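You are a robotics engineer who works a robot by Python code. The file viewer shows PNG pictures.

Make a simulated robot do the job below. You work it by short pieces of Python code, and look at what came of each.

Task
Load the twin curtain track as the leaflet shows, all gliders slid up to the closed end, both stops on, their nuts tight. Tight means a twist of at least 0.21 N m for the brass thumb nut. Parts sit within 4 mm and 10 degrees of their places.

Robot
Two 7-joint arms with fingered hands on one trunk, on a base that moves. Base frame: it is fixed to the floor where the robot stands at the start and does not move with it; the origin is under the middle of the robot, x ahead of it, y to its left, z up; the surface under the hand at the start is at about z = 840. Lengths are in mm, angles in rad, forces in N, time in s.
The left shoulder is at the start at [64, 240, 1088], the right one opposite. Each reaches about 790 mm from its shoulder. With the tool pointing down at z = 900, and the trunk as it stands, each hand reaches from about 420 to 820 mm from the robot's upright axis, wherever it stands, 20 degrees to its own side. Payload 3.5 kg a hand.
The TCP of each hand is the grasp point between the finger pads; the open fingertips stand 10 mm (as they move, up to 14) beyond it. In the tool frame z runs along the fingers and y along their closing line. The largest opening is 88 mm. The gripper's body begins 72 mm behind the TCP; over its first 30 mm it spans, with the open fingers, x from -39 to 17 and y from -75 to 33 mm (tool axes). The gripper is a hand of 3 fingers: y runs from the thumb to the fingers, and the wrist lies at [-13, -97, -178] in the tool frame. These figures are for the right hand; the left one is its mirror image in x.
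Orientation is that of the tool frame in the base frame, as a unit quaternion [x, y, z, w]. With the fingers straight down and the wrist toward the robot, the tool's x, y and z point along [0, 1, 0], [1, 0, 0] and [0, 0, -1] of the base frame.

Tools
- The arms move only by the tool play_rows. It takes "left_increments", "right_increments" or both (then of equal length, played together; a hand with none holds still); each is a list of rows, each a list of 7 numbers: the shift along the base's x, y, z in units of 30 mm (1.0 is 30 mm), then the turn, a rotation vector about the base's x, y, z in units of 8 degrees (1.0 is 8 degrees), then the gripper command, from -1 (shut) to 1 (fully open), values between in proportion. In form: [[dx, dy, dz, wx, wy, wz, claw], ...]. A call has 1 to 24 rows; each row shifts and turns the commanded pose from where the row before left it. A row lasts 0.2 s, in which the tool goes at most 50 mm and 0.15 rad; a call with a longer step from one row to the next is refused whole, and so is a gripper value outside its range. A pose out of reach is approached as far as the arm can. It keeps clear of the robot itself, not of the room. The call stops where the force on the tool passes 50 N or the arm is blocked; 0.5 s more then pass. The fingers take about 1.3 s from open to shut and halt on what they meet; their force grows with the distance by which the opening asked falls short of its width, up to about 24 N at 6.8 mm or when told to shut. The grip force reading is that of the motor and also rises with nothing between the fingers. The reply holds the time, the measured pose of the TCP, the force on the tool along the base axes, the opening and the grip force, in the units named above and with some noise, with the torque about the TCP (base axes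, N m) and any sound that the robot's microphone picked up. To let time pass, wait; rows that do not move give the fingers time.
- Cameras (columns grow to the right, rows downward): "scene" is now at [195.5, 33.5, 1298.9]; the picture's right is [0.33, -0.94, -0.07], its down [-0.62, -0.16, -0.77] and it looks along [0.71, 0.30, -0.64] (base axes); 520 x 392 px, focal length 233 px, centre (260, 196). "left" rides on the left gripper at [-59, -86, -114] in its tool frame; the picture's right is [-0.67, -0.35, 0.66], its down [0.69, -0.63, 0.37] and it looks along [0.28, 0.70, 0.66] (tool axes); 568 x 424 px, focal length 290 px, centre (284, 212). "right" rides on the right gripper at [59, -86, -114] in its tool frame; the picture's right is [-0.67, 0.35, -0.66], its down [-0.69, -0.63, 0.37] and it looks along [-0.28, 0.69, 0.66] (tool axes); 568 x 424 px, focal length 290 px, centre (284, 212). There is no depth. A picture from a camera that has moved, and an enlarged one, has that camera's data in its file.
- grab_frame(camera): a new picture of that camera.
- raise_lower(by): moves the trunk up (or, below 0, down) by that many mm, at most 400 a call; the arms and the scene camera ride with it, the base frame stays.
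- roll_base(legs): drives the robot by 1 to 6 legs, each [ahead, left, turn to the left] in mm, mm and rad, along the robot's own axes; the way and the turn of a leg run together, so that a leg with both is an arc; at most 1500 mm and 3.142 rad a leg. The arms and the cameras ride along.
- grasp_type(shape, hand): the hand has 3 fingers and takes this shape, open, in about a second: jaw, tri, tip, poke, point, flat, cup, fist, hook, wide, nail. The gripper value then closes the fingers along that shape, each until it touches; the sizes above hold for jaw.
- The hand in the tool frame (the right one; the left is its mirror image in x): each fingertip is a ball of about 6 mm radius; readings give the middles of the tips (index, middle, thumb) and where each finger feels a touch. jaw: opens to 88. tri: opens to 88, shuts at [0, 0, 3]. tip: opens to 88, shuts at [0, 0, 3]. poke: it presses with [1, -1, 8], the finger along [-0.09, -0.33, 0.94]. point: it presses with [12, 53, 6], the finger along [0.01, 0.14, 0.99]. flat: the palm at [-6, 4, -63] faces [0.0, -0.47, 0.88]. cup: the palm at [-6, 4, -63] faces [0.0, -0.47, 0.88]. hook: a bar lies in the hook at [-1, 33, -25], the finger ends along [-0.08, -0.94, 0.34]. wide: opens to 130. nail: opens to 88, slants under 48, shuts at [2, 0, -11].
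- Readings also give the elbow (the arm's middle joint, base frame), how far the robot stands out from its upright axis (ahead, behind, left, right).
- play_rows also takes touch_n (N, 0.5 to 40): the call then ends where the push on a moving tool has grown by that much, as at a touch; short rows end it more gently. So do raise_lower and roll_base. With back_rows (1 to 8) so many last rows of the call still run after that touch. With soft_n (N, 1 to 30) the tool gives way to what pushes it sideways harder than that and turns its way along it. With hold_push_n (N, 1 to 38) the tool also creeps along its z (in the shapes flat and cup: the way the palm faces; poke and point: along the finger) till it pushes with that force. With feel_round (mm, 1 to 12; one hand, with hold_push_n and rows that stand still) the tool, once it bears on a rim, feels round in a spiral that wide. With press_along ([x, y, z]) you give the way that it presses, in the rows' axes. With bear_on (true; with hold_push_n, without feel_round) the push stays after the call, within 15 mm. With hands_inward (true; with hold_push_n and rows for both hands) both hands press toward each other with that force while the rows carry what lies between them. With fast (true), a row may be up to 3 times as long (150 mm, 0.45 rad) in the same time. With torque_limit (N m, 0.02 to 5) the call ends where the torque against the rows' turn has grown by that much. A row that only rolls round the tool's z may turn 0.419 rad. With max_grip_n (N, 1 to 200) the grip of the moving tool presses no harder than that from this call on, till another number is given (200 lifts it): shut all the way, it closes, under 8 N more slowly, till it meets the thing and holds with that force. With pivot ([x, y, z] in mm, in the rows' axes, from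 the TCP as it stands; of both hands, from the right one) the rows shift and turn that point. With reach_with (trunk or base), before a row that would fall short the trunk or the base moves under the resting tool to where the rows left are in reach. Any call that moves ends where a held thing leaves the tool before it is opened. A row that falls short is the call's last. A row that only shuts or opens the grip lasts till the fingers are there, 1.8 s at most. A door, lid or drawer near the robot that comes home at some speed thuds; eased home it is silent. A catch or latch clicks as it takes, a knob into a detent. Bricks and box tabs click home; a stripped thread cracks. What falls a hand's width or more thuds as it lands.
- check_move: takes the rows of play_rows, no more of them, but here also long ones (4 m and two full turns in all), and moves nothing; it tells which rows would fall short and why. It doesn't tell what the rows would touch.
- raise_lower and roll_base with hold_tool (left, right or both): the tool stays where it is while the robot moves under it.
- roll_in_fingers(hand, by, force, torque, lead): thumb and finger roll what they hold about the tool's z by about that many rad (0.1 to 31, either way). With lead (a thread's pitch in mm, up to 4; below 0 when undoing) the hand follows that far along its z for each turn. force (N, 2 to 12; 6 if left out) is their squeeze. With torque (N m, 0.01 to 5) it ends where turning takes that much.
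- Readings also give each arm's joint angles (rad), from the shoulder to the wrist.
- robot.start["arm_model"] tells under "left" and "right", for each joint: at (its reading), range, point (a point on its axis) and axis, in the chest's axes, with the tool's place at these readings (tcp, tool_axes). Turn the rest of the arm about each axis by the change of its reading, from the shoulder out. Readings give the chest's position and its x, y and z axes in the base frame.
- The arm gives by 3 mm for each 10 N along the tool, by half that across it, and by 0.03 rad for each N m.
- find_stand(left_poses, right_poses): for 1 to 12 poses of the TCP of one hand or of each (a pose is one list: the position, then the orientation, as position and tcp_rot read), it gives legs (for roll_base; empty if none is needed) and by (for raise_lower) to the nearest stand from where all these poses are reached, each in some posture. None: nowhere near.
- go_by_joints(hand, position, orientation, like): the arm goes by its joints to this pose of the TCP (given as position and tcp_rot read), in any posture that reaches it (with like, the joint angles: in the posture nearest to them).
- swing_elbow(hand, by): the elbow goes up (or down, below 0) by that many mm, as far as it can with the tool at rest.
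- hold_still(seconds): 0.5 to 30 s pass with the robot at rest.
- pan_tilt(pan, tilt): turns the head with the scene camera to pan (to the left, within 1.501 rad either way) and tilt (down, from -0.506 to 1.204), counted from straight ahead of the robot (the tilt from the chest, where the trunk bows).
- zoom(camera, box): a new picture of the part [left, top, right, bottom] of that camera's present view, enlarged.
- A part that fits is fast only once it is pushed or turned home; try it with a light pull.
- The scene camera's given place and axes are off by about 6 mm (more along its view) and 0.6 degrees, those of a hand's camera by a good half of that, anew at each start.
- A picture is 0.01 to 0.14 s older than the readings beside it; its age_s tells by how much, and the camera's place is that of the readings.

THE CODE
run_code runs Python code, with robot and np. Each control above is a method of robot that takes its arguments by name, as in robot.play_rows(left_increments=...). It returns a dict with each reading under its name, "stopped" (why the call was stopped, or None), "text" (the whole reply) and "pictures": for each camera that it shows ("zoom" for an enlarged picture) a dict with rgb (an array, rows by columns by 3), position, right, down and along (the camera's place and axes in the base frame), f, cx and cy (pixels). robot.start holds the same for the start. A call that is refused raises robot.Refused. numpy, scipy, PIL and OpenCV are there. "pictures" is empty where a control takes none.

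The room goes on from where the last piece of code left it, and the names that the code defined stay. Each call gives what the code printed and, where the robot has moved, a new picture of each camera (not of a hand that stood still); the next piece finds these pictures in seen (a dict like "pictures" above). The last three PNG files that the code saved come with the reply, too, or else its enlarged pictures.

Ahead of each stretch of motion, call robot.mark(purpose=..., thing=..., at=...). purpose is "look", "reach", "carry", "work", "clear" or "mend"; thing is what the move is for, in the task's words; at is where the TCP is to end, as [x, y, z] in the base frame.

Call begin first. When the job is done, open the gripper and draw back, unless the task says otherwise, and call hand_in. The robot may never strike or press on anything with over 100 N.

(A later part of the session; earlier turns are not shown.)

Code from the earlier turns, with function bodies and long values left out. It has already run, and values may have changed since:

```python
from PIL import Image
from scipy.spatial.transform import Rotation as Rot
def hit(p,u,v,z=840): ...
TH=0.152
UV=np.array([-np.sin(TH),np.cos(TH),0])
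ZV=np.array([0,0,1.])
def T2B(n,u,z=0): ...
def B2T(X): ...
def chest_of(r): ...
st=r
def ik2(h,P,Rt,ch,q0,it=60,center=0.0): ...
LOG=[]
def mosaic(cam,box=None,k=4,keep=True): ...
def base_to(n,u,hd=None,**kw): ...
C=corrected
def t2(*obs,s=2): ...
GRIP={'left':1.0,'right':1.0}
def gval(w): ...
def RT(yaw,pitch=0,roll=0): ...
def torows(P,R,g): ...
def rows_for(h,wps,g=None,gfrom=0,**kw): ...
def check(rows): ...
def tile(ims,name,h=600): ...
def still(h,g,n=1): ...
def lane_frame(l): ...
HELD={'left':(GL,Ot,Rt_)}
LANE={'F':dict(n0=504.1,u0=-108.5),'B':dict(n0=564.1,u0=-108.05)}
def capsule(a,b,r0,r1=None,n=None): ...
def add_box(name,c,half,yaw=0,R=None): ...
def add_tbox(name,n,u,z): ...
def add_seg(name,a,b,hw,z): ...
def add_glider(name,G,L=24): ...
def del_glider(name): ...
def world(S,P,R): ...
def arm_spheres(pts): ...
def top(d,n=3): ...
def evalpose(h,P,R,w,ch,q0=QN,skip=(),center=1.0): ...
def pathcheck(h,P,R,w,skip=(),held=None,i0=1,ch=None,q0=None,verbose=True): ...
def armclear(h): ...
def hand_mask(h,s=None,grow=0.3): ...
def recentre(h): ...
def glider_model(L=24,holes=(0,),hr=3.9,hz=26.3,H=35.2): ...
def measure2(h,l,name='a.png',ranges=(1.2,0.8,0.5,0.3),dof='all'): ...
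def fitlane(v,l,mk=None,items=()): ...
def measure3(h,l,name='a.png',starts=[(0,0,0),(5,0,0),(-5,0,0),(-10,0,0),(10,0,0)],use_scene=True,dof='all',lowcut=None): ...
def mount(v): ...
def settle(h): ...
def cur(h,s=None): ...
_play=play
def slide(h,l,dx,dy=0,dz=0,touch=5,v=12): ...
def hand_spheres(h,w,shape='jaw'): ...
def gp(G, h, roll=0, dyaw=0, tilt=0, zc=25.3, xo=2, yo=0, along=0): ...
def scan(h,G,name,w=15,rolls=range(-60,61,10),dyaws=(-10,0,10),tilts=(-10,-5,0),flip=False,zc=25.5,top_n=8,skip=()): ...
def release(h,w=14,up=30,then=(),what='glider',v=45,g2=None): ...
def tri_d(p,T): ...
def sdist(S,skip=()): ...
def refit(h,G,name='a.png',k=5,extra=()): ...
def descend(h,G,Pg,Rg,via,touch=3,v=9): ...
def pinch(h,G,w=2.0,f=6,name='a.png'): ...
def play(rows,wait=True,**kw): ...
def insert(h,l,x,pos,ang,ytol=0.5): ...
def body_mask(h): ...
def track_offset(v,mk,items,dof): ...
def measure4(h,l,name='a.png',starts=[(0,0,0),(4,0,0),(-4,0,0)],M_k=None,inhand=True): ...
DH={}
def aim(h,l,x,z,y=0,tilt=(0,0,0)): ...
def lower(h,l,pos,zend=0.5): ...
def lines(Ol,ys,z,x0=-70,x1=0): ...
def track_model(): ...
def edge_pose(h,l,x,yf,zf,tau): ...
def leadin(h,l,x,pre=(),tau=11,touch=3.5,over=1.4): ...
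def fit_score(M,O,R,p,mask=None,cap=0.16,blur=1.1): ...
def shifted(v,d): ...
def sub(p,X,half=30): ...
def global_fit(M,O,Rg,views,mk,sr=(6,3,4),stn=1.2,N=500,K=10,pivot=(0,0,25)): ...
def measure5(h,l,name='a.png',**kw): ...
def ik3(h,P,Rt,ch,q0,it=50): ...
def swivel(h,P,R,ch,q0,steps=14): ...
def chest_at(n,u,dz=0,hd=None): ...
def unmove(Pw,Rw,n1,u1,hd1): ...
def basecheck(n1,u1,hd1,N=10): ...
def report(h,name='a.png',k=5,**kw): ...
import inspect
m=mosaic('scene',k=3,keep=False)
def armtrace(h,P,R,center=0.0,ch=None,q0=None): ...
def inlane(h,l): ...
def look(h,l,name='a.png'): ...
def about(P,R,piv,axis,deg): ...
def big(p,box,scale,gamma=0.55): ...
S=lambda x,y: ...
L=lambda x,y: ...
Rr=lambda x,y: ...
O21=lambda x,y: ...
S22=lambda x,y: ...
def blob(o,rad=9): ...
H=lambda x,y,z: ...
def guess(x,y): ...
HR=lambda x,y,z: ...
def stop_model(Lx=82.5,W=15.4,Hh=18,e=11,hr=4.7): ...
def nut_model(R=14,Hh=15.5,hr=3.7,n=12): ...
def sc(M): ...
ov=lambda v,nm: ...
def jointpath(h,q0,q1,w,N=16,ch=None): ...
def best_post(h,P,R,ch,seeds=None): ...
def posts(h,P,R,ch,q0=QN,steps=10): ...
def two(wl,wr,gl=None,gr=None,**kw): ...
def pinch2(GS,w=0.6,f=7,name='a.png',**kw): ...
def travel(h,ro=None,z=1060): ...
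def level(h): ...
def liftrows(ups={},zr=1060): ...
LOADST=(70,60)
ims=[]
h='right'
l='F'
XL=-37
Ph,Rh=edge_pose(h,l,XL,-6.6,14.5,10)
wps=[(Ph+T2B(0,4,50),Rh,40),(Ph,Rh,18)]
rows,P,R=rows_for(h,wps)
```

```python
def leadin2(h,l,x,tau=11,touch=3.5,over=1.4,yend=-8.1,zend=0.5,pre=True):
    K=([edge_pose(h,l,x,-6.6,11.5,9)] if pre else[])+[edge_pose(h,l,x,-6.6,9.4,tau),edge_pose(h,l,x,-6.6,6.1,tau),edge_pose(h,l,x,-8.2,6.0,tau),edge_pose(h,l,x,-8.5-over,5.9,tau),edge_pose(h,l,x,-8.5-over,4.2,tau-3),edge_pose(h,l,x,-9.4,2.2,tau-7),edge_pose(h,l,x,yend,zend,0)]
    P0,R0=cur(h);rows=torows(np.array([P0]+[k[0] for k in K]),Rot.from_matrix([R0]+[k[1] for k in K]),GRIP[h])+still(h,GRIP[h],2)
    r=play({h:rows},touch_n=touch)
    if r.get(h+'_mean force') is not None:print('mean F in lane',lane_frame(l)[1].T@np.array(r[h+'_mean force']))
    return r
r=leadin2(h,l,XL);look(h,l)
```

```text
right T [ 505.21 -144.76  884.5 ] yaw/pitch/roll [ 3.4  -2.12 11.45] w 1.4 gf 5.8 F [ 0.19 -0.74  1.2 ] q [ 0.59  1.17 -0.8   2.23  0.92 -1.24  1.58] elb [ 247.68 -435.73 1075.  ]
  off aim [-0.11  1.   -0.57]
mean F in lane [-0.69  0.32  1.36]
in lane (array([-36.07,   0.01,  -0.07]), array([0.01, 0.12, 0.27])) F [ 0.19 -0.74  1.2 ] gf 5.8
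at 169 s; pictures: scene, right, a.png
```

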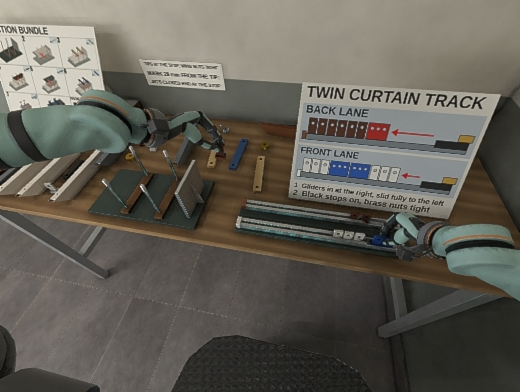

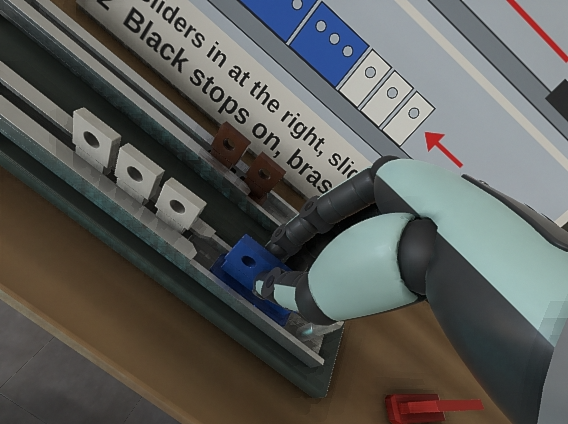

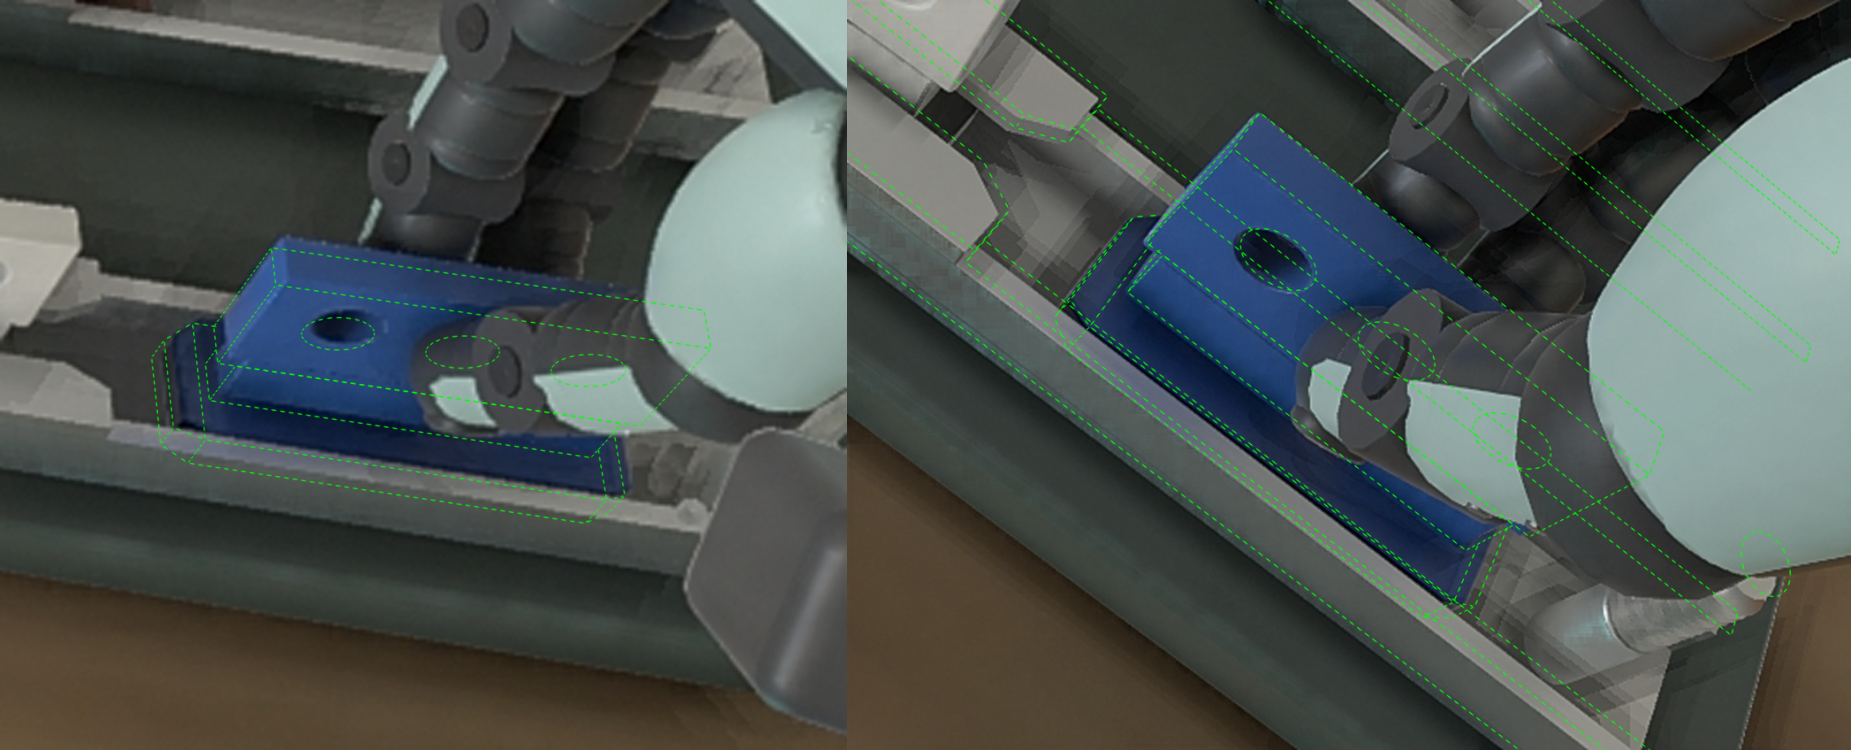

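```python
robot.mark(purpose='work',thing='blue glider',at=[float(x) for x in cur(h)[0]+64*UV])
r=slide(h,l,64,dy=0,dz=0.2,touch=5);look(h,l)
```

```text
right T [505.19 -80.82 884.3 ] yaw/pitch/roll [ 3.4  -2.12 11.45] w 1.6 gf 7.3 F [-0.44 -0.24  0.1 ] q [ 0.68  0.95 -0.87  2.23  0.9  -1.49  1.72] elb [ 280.51 -395.74 1036.6 ]
  off aim [-0.13 -0.08  0.97]
in lane (array([27.76,  0.23,  1.11]), array([0.22, 0.32, 0.26])) F [-0.44 -0.24  0.1 ] gf 7.3
at 172 s; pictures: scene, right, a.png
```

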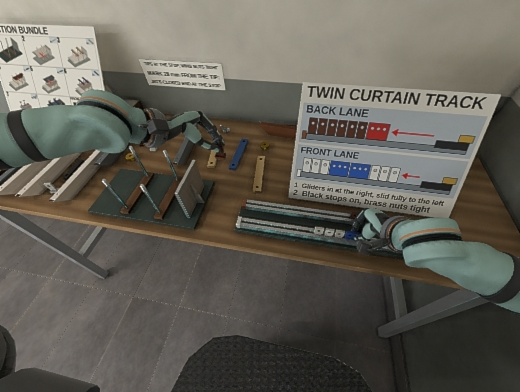

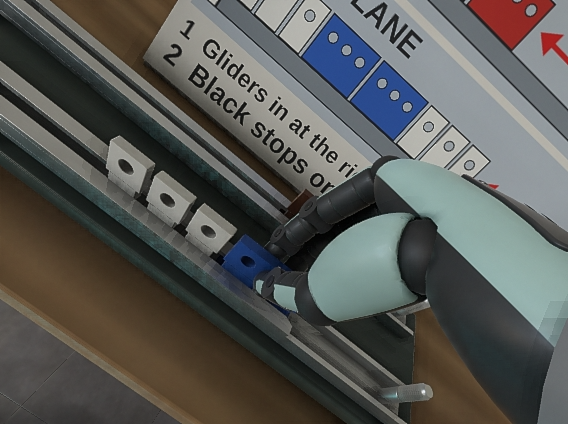

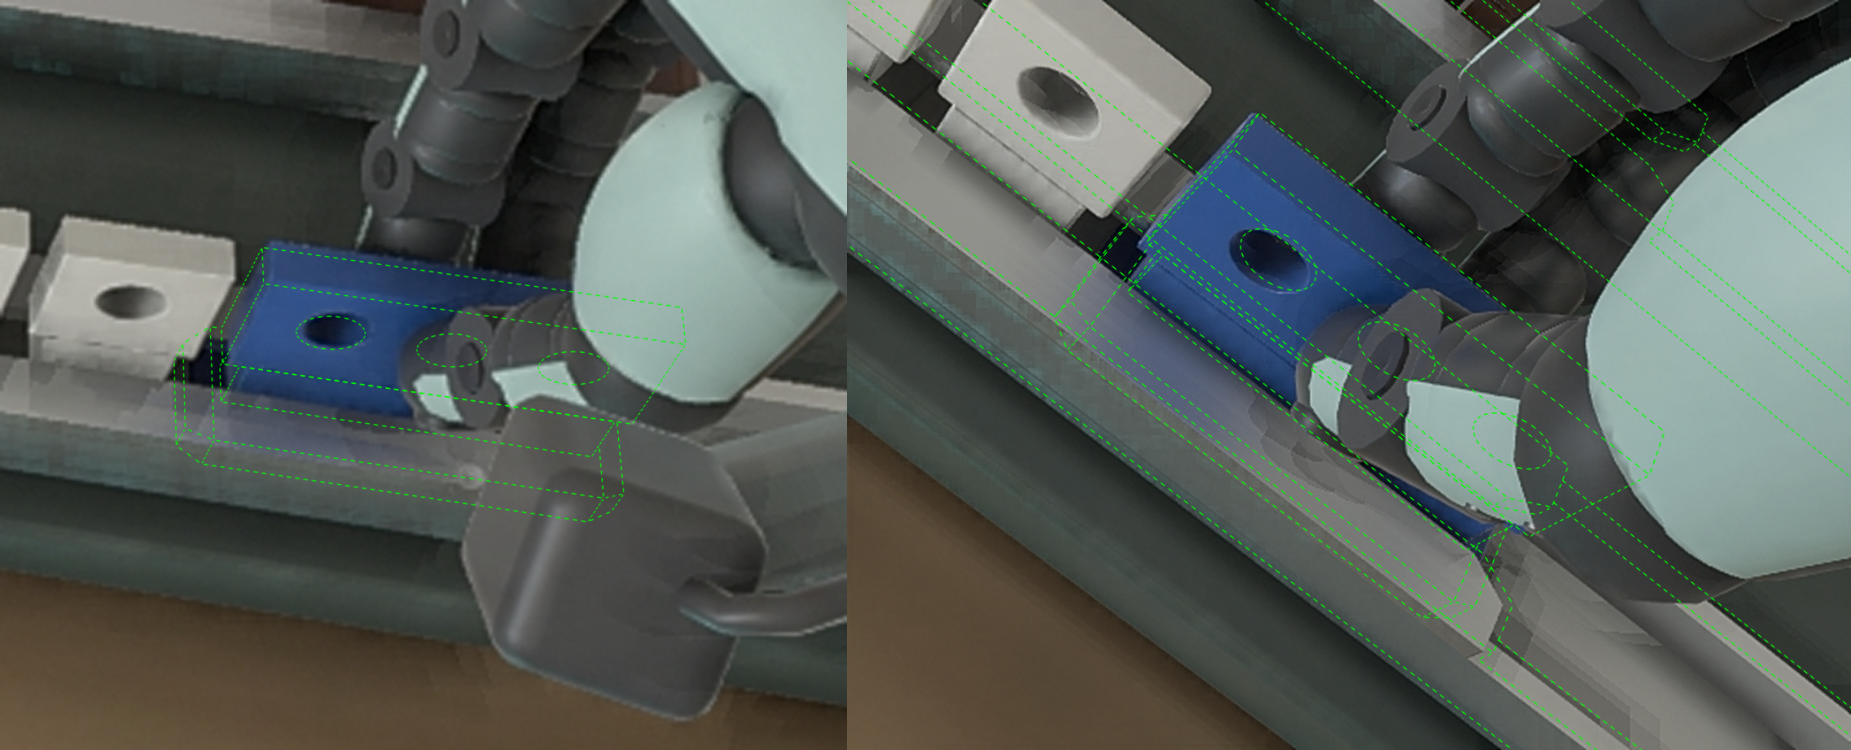

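```python
def lanebox(l,x0,x1):
    add_tbox('g'+l,(LANE[l]['n0']-3,LANE[l]['n0']+3),(LANE[l]['u0']+x0,LANE[l]['u0']+x1),(866,891))
lanebox('F',2,128);lanebox('B',-8,42)
def mutual(PR,w={}):
    S={};q={hh:np.array(st[hh+'_joint angles']) for hh in PR};ch=chest_of(st);out=[]
    for i in range(len(PR['left'][0])):
        for hh in PR:
            p,r=PR[hh][0][i],PR[hh][1][i].as_matrix();q[hh],e,pts=ik2(hh,p,r,ch,q[hh],it=20,center=0.1)
            S[hh]=np.vstack([world(hand_spheres(hh,w.get(hh,16)),p,r),arm_spheres(pts)[-12:]])
        a,b=S['left'],S['right'];out.append(round((np.linalg.norm(a[:,None,:3]-b[None,:,:3],axis=2)-a[:,None,3]-b[None,:,3]).min()))
    print('between hands',out)
def swap(hr,park,hl,l,x,w=16,via=None):
    # hr lets go and parks while hl comes to the hover
    P0,R0=cur(hr);DH[hl]=np.zeros(3);Ph,Rh=edge_pose(hl,l,x,-6.6,14.5,10);sg=1 if hl=='left' else -1
    W={hr:[(P0+30*ZV,R0,14),(P0+T2B(8,-40*sg,90),R0,40),park],hl:(via or[])+[(Ph+T2B(-3,30*sg,50),Rh,45),(Ph+T2B(0,0,12),Rh,22),(Ph,Rh,12)]}
    rows,PR=two(W['left'],W['right'],**{'g'+hr[0]:gval(w)},rnd=0.5)
    rows={hr:still(hr,gval(w))+rows[hr],hl:still(hl,GRIP[hl])+rows[hl]}
    pathcheck(hr,*PR[hr],w,i0=2);pathcheck(hl,*PR[hl],1,held=HELD[hl]);mutual(PR);print(check(rows)[:300])
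    return rows,PR
PARKR=(T2B(600,-285,1060),RT(5,-3,5))
h='left';l='B';XS=-42
rows,PR=swap('right',PARKR,'left',l,XS)
```

```text
13 rows | hand gF:4@2 trackF:19@2 gB:26@2 trackB:34@2 table:44@2 | arm sidewall:28@12 gF:156@2 | held  | margin 0.22 ik err 0.0
13 rows | hand trackB:20@13 gB:21@13 studB:23@13 leaflet:45@13 table:45@13 | arm jigplate:83@8 post0:86@7 | held trackB:4@13 gB:12@11 studB:18@13 | margin 0.35 ik err 0.0
between hands [306, 286, 248, 211, 173, 143, 113, 89, 69, 57, 71, 98, 130, 147]
every row is in reach
left fingertips at the last pose, as now bent (base frame): [[593.0, -67.0, 899.0], [590.0, -56.0, 891.0], [579.0, -65.0, 898.0]]
right fingertips at the last pose, as now bent (base frame): [[641.0, -184.0, 1057.0], [645.0, -198.0, 1056.0], [630.0, -193.0, 1057.0]]
at 172 s; pictures: scene
```

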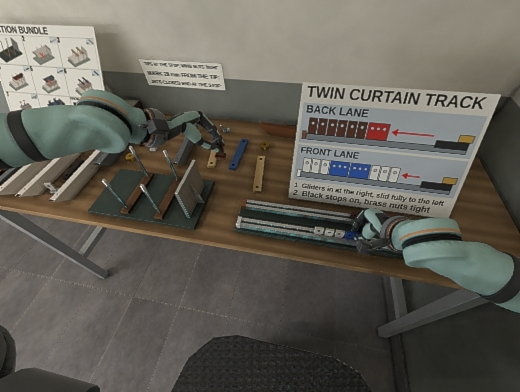

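```python
robot.mark(purpose='carry',thing='brown glider',at=[float(x) for x in aim(h,l,-10,0)[0]])
r=play(rows);HELD['right']=None;armclear('right');armclear('left')
measure5(h,l)
```

```text
STOPPED: stopped in row 12 (right hand): the arm was blocked; the commanded pose is now the measured one
right T [ 550.08 -192.61 1010.7 ] yaw/pitch/roll [ 4.13 -2.56  8.94] w 15.4 gf 0.0 F [ 0.27 -0.24  1.  ] q [ 0.79  1.34 -0.59  2.16  1.42 -1.35  1.38] elb [ 255.86 -452.36 1152.7 ]
left T [ 564.6 -105.1  954.3] yaw/pitch/roll [  1.37   4.13 -39.34] w 0.0 gf 7.0 F [-0.32  0.55 -1.  ] q [ 1.24  0.3  -1.13  1.59  0.89 -1.25  2.2 ] elb [ 405.75  291.73 1073.8 ]
arm sidewall:30 studF:261 leaflet:272 | hand studB:115 leaflet:116 studF:117 prop:119
arm jigplate:93 post0:123 gF:159 | hand gB:49 gF:72 trackB:74 leaflet:76
scores [137, 134, 121, 121, 121, 120, 120]
track seen [-0.27  0.99  0.52] [-0.   -0.11  0.  ] | part in lane [ 0.07  6.01 69.96] [13.63  3.09 -2.86]
at 175 s; pictures: scene, right, left, a.png
```

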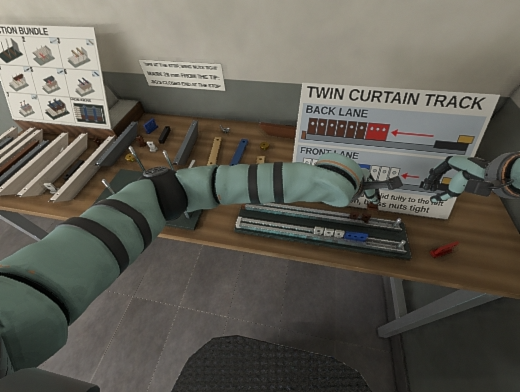

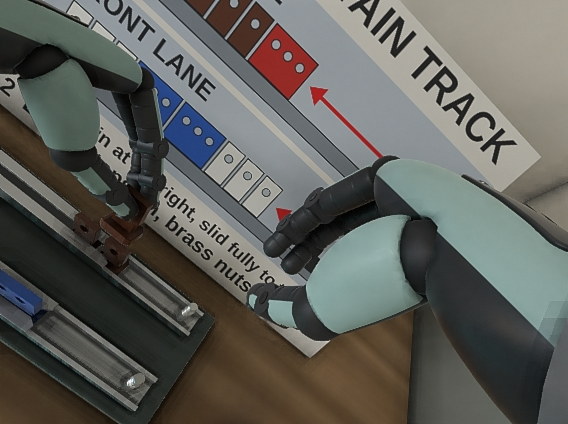

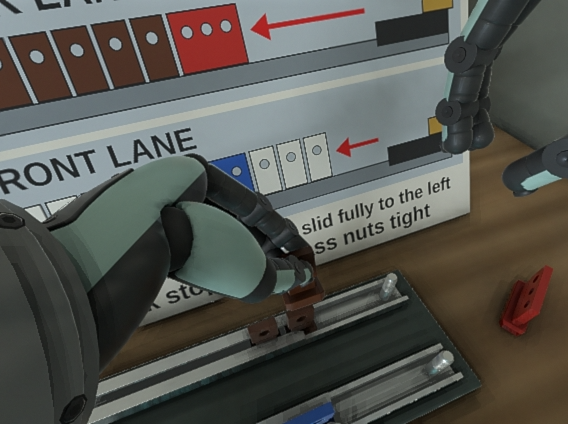

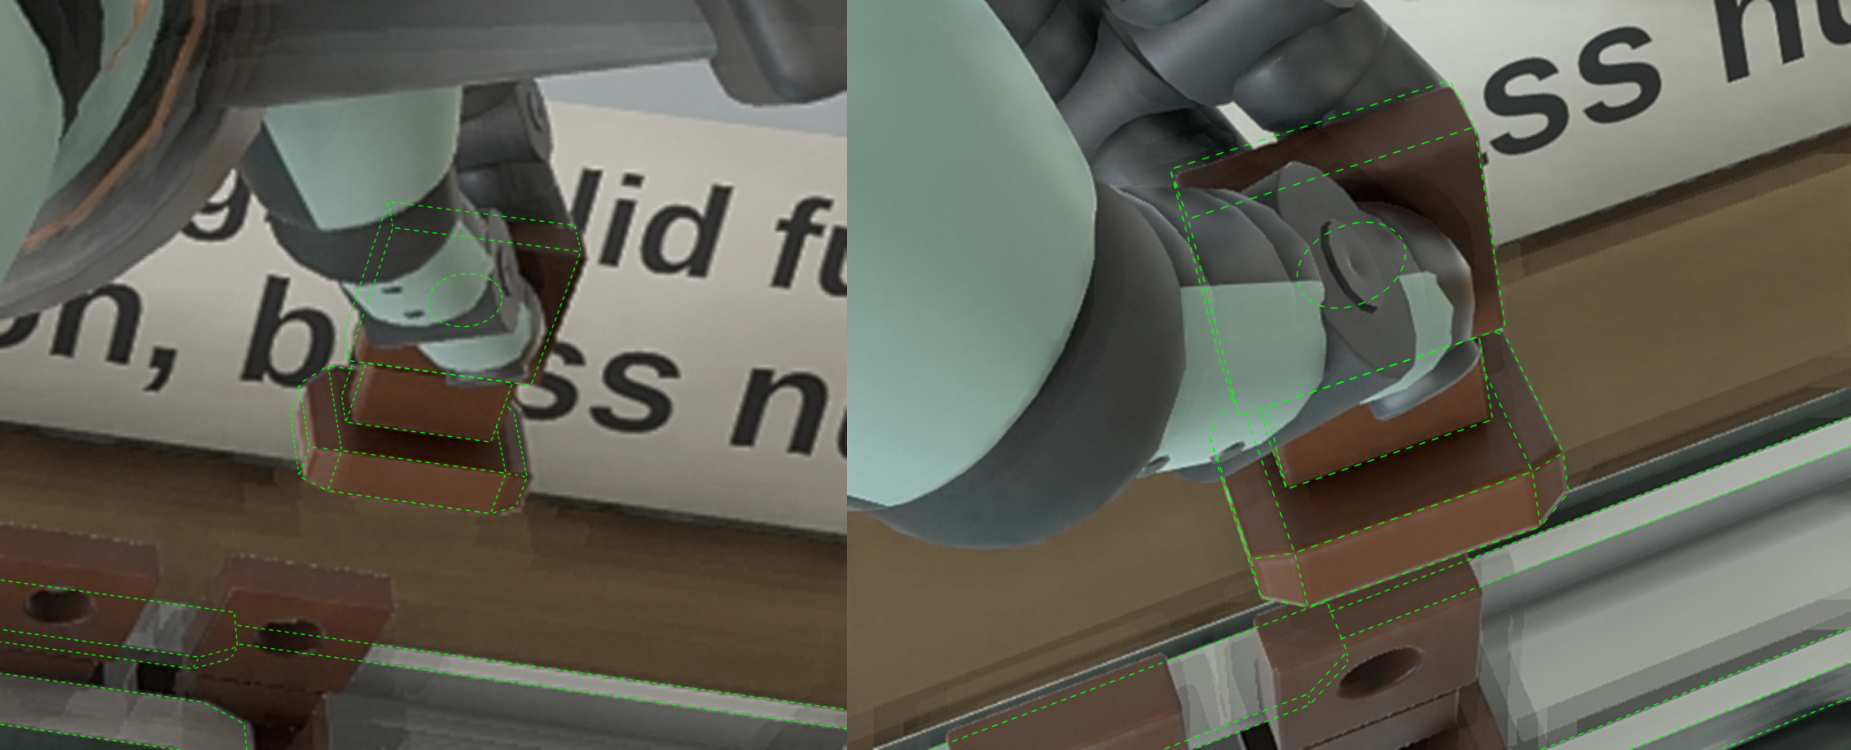

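```python
print(r['text'][-900:])
print('planned right',[B2T(p).round() for p in PR['right'][0][8:]])
MS25=mosaic('scene',box=[390,0,520,392],k=3,keep=False);MR25=mosaic('right',box=[330,60,568,424],k=3,keep=False)
tile([MS25['rgb'],MR25['rgb']],'a.png',1176)
print(MS25['rgb'].shape,MR25['rgb'].shape)
```

```text
.047]
right_ft_force: [0.3, -0.2, 1.0]
right_wrist_torque: [-0.01, 0.04, -0.02]
right_width: 15.4
right_grasp_force: 0.0
right_shape: jaw
right_fingertips: [[5.1, 13.7, 3.2], [-8.7, 14.3, 3.9], [-0.1, -14.4, 1.9]]
right_joint angles: [0.789, 1.344, -0.592, 2.164, 1.422, -1.351, 1.375]
right_elbow: [321.4, -408.4, 1152.7]
left joints allow a turn about the tool's z of: [2.443, -1.047]
right joints allow a turn about the tool's z of: [1.047, -2.094]
the right forearm leant on something, up to 25 N
trunk travel left (down, up): [-260.0, 195.0]
robot x, y, heading: [59.2, 65.4, 0.155]
stands out: [537.0, 257.0, 313.0, 580.0]
chest position: [63.7, 65.5, 1184.0]
chest axes: [[0.983, 0.1516, -0.1039], [-0.1523, 0.9883, 0.0011], [0.1028, 0.0148, 0.9946]]
head pan, tilt: [0.201, 0.801]
stops so far: 1
stopped in row 12 (right hand): the arm was blocked; the commanded pose is now the measured one
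planned right [array([ 539., -169., 1000.]), array([ 552., -195., 1014.]), array([ 566., -221., 1027.]), array([ 580., -246., 1040.]), array([ 593., -272., 1053.]), array([ 600., -285., 1060.])]
(1176, 390, 3) (1092, 714, 3)
at 175 s; pictures: a.png
```

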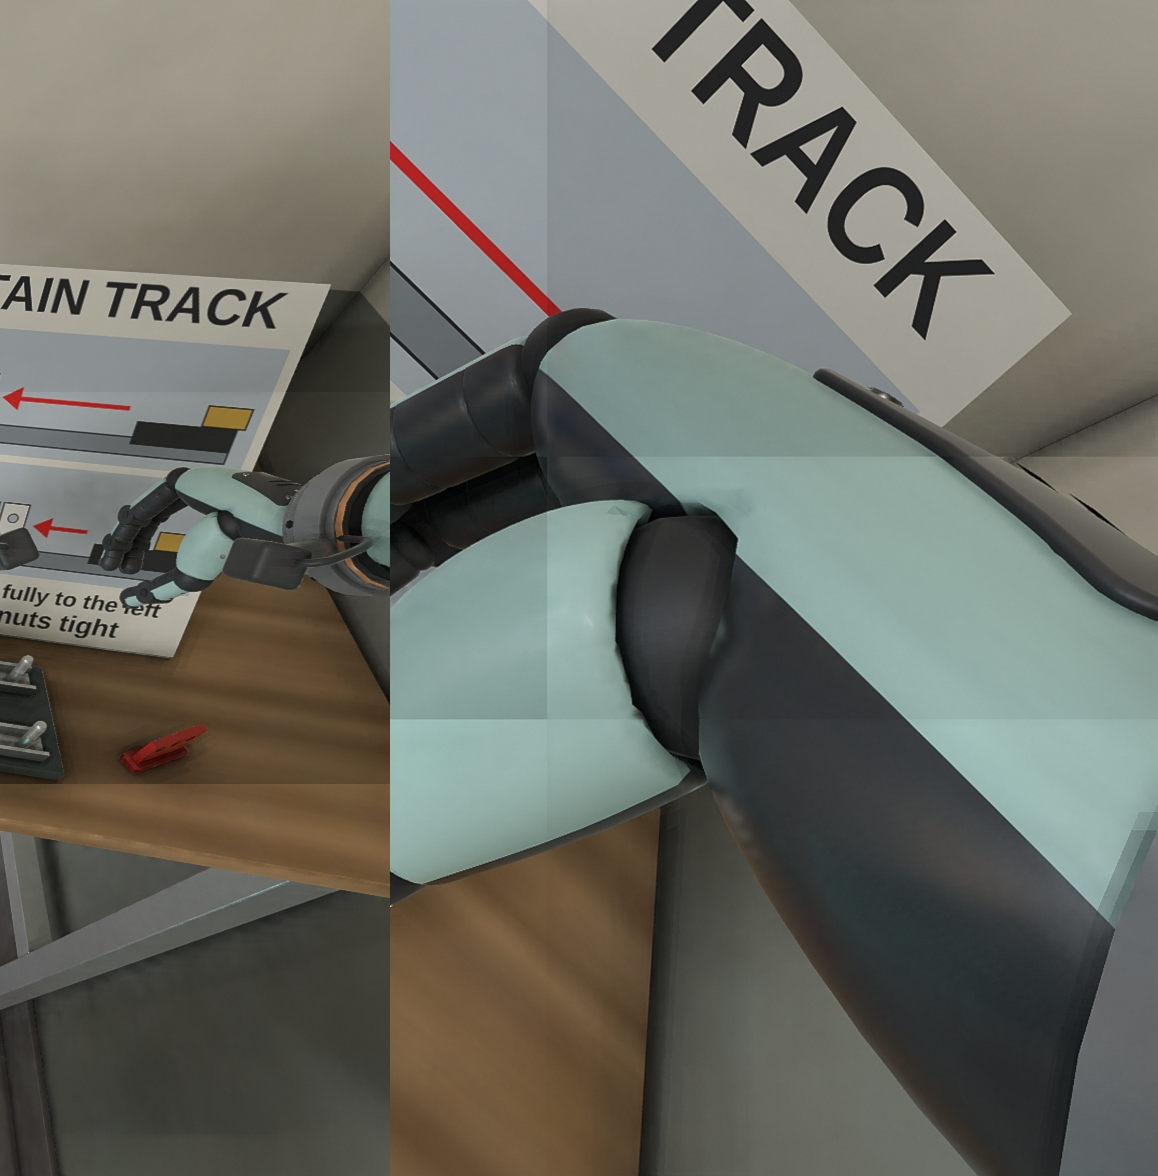

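```python
print(type(m),m['rgb'].shape if isinstance(m,dict) and 'rgb' in m else None)
print('dado corner',t2((m,1137,243),(MS25,360,291),s=1))
pm=C(m)
for uv in[(1137,243),(1205,297),(1440,503),(1520,575)]:print(uv,[B2T(hit(pm,*uv,z)).round() for z in(990,1000,1010)])
print('floor line',[B2T(hit(pm,*uv,0)).round() for uv in[(1150,1075),(1205,1165)]])
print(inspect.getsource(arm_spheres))
for s in LOG[-14:]:
    x,y,hd=s['robot x, y, heading'];b=B2T([x,y,0]);print(s['stands out'],(B2T(s['left_elbow'])-b).round(),(B2T(s['right_elbow'])-b).round())
```

```text
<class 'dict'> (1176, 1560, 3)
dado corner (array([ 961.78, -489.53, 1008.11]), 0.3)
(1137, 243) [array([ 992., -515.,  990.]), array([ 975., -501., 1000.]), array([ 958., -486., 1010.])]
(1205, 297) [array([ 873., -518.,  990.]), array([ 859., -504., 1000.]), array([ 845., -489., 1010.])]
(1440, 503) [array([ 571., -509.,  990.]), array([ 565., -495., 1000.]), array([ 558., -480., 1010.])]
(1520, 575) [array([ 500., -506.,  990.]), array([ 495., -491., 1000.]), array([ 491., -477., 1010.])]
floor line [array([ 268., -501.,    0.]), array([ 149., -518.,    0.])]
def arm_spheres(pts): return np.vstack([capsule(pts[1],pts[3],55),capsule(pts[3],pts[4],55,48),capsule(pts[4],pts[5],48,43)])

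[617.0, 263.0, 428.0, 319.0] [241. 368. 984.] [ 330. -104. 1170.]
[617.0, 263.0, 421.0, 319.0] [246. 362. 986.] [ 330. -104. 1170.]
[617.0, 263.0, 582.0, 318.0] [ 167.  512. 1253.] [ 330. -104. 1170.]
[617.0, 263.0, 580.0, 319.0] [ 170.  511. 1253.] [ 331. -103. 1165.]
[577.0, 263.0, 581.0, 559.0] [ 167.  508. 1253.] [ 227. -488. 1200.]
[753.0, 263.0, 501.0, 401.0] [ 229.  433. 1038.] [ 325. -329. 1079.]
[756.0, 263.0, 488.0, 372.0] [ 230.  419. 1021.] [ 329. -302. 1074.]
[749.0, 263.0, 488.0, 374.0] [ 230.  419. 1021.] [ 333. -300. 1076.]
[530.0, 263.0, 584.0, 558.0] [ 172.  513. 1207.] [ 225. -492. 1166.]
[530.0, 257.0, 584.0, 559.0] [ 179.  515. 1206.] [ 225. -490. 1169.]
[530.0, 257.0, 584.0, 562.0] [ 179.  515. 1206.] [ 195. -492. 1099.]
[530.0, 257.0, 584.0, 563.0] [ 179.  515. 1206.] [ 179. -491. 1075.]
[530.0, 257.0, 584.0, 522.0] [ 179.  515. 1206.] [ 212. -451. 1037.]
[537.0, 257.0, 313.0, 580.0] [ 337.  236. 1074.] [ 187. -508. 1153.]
at 175 s; pictures: none, as the robot has not moved
```

```python
add_tbox('sidewall',(-500,1000),(-700,-503),(0,2500))
def arm_spheres(pts): return np.vstack([capsule(pts[1],pts[3],55,58),capsule(pts[3],pts[4],58,50),capsule(pts[4],pts[5],50,44)])
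h='left';l='B';Ph,Rh=edge_pose(h,l,XS,-6.6,14.5,10)
PARKR=(T2B(690,-200,1150),RT(5,-12,0))
P0,R0=cur('right')
wr=[(P0+T2B(45,10,25),R0,25),PARKR];wl=[(Ph+T2B(-1,8,35),Rh,30),(Ph,Rh,14)]
rows,PR=two(wl,wr,rnd=0.5)
armtrace('right',*PR['right'],0.0);armtrace('right',*PR['right'],0.2)
pathcheck('right',*PR['right'],16);pathcheck(h,*PR[h],1,held=HELD[h]);mutual(PR);print(check(rows)[:200])
```

```text
1 [ 560. -190. 1017.] [ 0.83  1.31 -0.61  2.12  1.44 -1.38  1.36] 0.0 sidewall:-3 studF:261 elb [ 267. -448. 1147.]
2 [ 579. -186. 1028.] [ 0.9   1.26 -0.63  2.04  1.47 -1.41  1.34] 0.0 sidewall:6 leaflet:250 elb [ 284. -439. 1146.]
3 [ 600. -184. 1044.] [ 0.97  1.22 -0.64  1.96  1.5  -1.45  1.3 ] 0.0 sidewall:16 leaflet:241 elb [ 300. -429. 1149.]
4 [ 626. -188. 1073.] [ 1.06  1.19 -0.64  1.88  1.51 -1.49  1.26] 0.0 sidewall:26 leaflet:239 elb [ 315. -419. 1159.]
5 [ 651. -193. 1104.] [ 1.15  1.15 -0.65  1.79  1.5  -1.53  1.21] 0.0 sidewall:38 leaflet:237 elb [ 331. -407. 1169.]
6 [ 677. -198. 1135.] [ 1.23  1.11 -0.65  1.68  1.48 -1.55  1.14] 0.0 sidewall:52 leaflet:239 elb [ 346. -393. 1180.]
7 [ 690. -200. 1150.] [ 1.28  1.08 -0.65  1.62  1.47 -1.56  1.1 ] 0.0 sidewall:59 leaflet:241 elb [ 353. -386. 1186.]
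1 [ 560. -190. 1017.] [ 0.83  1.31 -0.61  2.12  1.44 -1.38  1.36] 0.0 sidewall:-3 studF:261 elb [ 267. -448. 1147.]
2 [ 579. -186. 1028.] [ 0.9   1.26 -0.63  2.04  1.47 -1.41  1.34] 0.0 sidewall:6 leaflet:250 elb [ 283. -439. 1146.]
3 [ 600. -184. 1044.] [ 0.98  1.22 -0.64  1.96  1.5  -1.45  1.3 ] 0.0 sidewall:16 leaflet:241 elb [ 300. -429. 1150.]
4 [ 626. -188. 1073.] [ 1.06  1.19 -0.65  1.88  1.51 -1.49  1.26] 0.0 sidewall:26 leaflet:239 elb [ 315. -419. 1160.]
5 [ 651. -193. 1104.] [ 1.15  1.15 -0.66  1.79  1.5  -1.52  1.21] 0.0 sidewall:38 leaflet:237 elb [ 330. -407. 1171.]
6 [ 677. -198. 1135.] [ 1.24  1.11 -0.67  1.68  1.49 -1.54  1.14] 0.0 sidewall:51 leaflet:239 elb [ 345. -394. 1183.]
7 [ 690. -200. 1150.] [ 1.28  1.09 -0.67  1.62  1.47 -1.55  1.1 ] 0.0 sidewall:58 leaflet:241 elb [ 353. -387. 1189.]
7 rows | hand leaflet:68@7 prop:78@5 studB:117@1 studF:120@1 gB:134@1 | arm sidewall:-6@1 leaflet:237@5 | held  | margin 0.38 ik err 0.0
7 rows | hand gB:19@7 trackB:21@7 studB:23@7 table:46@7 trackF:47@7 | arm jigplate:90@1 gF:105@7 | held trackB:4@7 gB:17@4 studB:18@7 | margin 0.48 ik err 0.0
between hands [57, 48, 45, 68, 101, 139, 180, 199]
every row is in reach
left fingertips at the last pose, as now bent (base frame): [[593.0, -63.0, 901.0], [590.0, -52.0, 892.0], [580.0, -62.0, 899.0]]
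right fingertips at the last pose, as now bent (
at 175 s; pictures: scene
```

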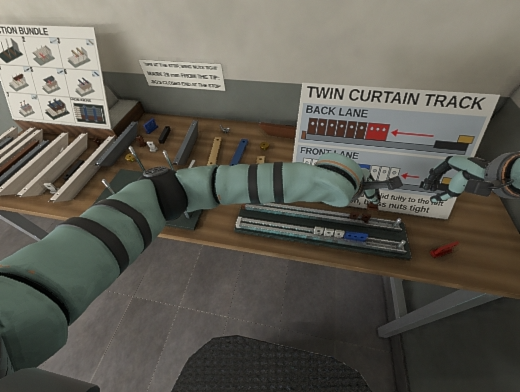

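```python
robot.mark(purpose='mend',thing='right elbow off the wall; brown glider',at=[float(x) for x in Ph])
r=play(rows);armclear('right');armclear('left');print(st['stands out'],[x for x in r['text'].split('\n') if 'lean' in x])
_play0=_play
def _play(rows,**kw):
    r=_play0(rows,**kw)
    for x in r['text'].split('\n'):
        if any(k in x for k in('lean','sound','heard','thud','click','left the','struck','slip')):print('!!',x)
    return r
measure5(h,l)
```

```text
left T [ 570.  -147.1  900. ] yaw/pitch/roll [  4.42   0.41 -36.64] w 0.0 gf 7.2 F [0.33 0.15 0.1 ] q [ 1.22  0.12 -1.22  1.36  0.68 -1.2   2.26] elb [ 391.47  240.8  1053.6 ]
right T [ 691.21 -197.23 1149.2 ] yaw/pitch/roll [  5.18 -12.01  -0.07] w 15.4 gf 0.1 F [-0.03 -0.2  -0.9 ] q [ 1.28  1.09 -0.66  1.64  1.48 -1.56  1.11] elb [ 351.79 -383.49 1188.5 ]
  off aim [ 2.62  2.76 -1.8 ]
  off aim [ 1.79  3.81 -0.57]
arm sidewall:57 leaflet:245 prop:264 | hand leaflet:67 prop:92 sidewall:239 wall:241
arm gF:108 jigplate:111 trackF:130 | hand gB:18 trackB:19 studB:25 table:44
[664.0, 257.0, 304.0, 519.0] ['the right forearm leant on something, up to 5 N']
scores [100, 99, 99, 99, 99, 98, 98]
track seen [ 0.11  0.96 -0.51] [ 0.   -0.12  0.  ] | part in lane [-39.69  -1.05  16.5 ] [7.64 0.39 0.36]
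at 178 s; pictures: scene, right, left, a.png
```

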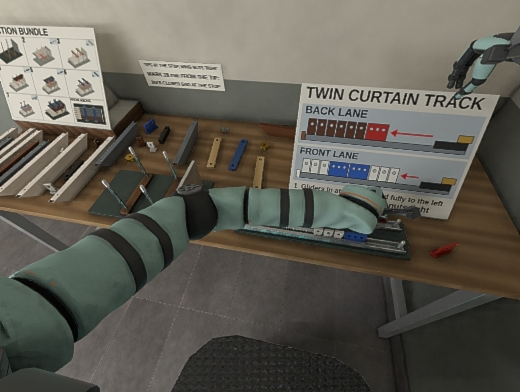

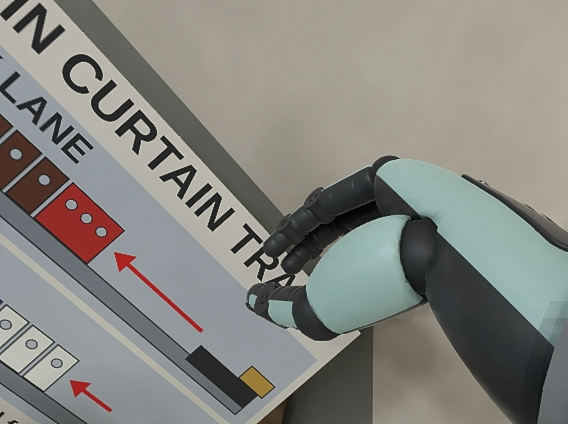

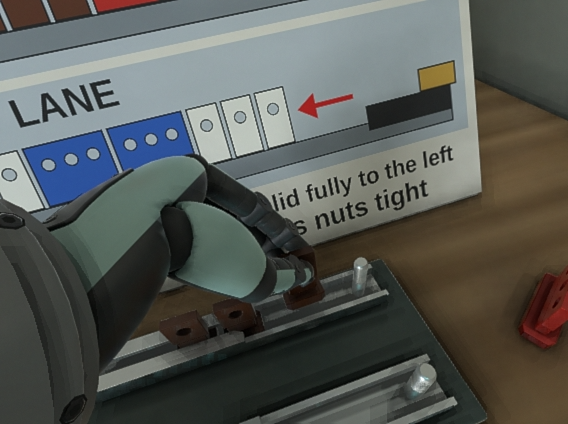

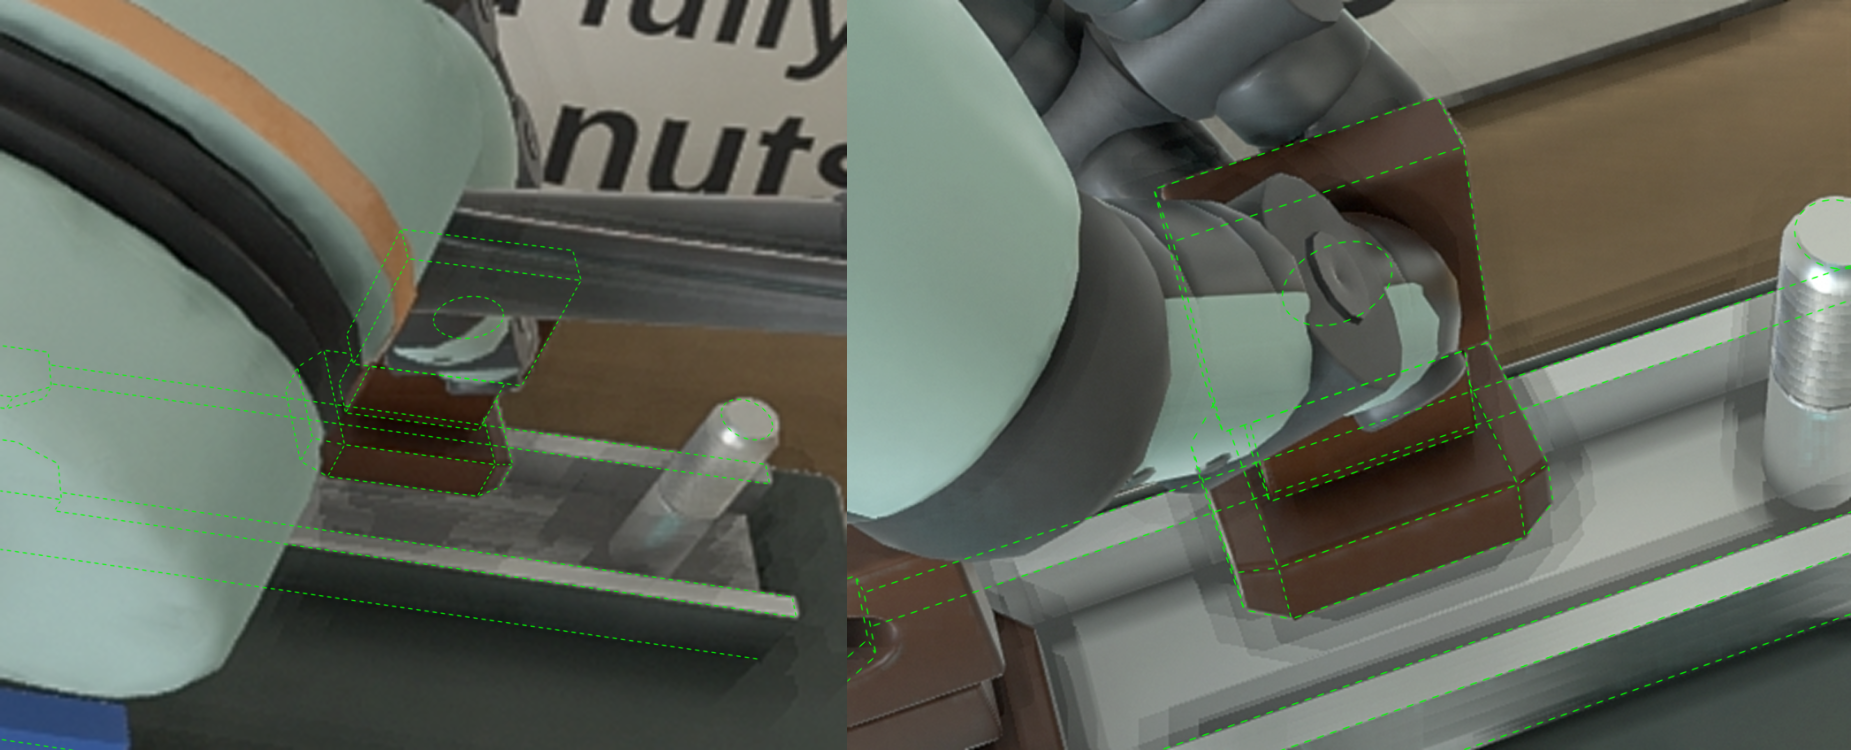

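```python
robot.mark(purpose='carry',thing='brown glider',at=[float(x) for x in aim(h,l,XS,0)[0]])
r=leadin2(h,l,XS);look(h,l)
```

```text
left T [ 565.21 -149.3   885.4 ] yaw/pitch/roll [  4.09  -7.36 -36.61] w 0.0 gf 6.9 F [ 0.1  -1.33  0.6 ] q [ 1.18  0.1  -1.28  1.37  0.46 -1.18  2.34] elb [ 383.2   238.93 1038.2 ]
  off aim [-0.14 -0.14  1.82]
mean F in lane [0.17 0.32 1.04]
in lane (array([-42.14,  -0.03,   2.31]), array([-0.15,  0.02, -0.21])) F [ 0.1  -1.33  0.6 ] gf 6.9
at 180 s; pictures: scene, left, a.png
```

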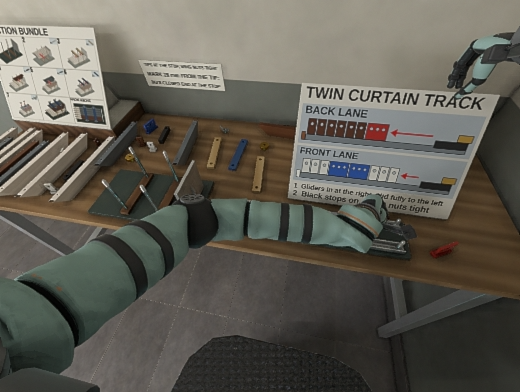

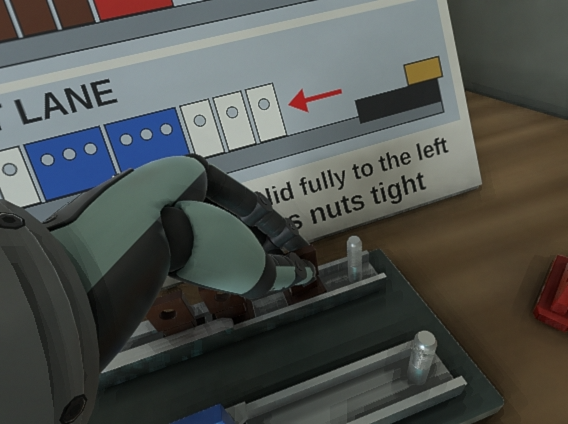

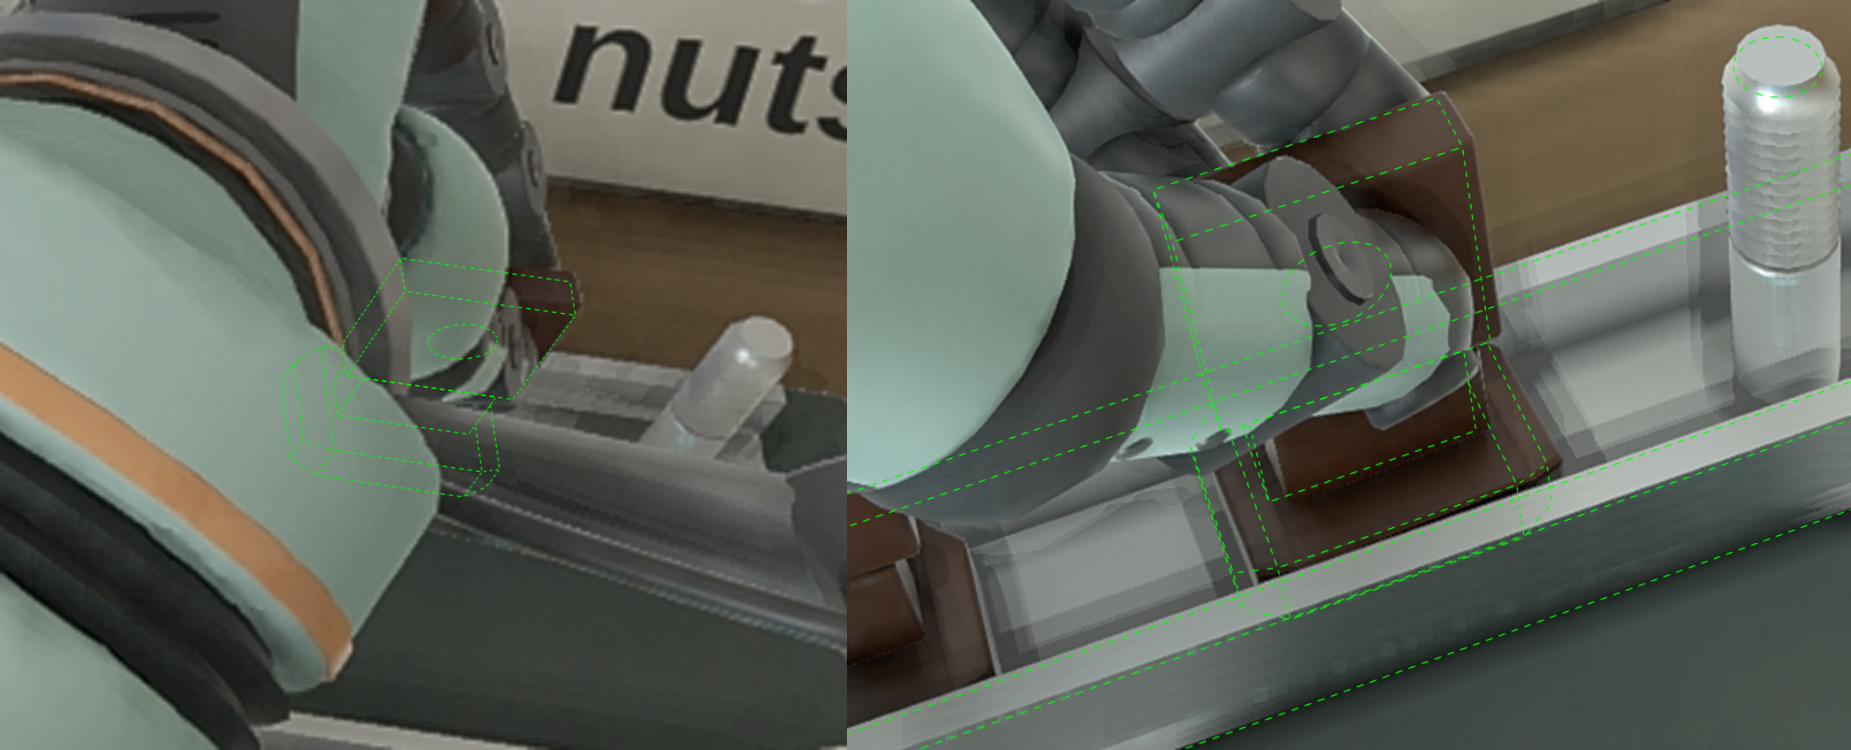

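```python
robot.mark(purpose='work',thing='brown glider',at=[float(x) for x in cur(h)[0]+32*UV])
r=slide(h,l,32,dy=0,dz=0,touch=4);look(h,l)
```

```text
left T [ 564.57 -116.53  884.8 ] yaw/pitch/roll [  4.05  -7.45 -36.72] w 0.0 gf 7.1 F [-1.32 -0.    1.2 ] q [ 1.14  0.2  -1.28  1.49  0.47 -1.2   2.34] elb [ 388.13  268.53 1034.7 ]
  off aim [-0.03 -1.46  1.21]
in lane (array([-11.59,   0.01,   3.53]), array([-0.16,  0.01, -0.25])) F [-1.32 -0.    1.2 ] gf 7.1
at 182 s; pictures: scene, left, a.png
```

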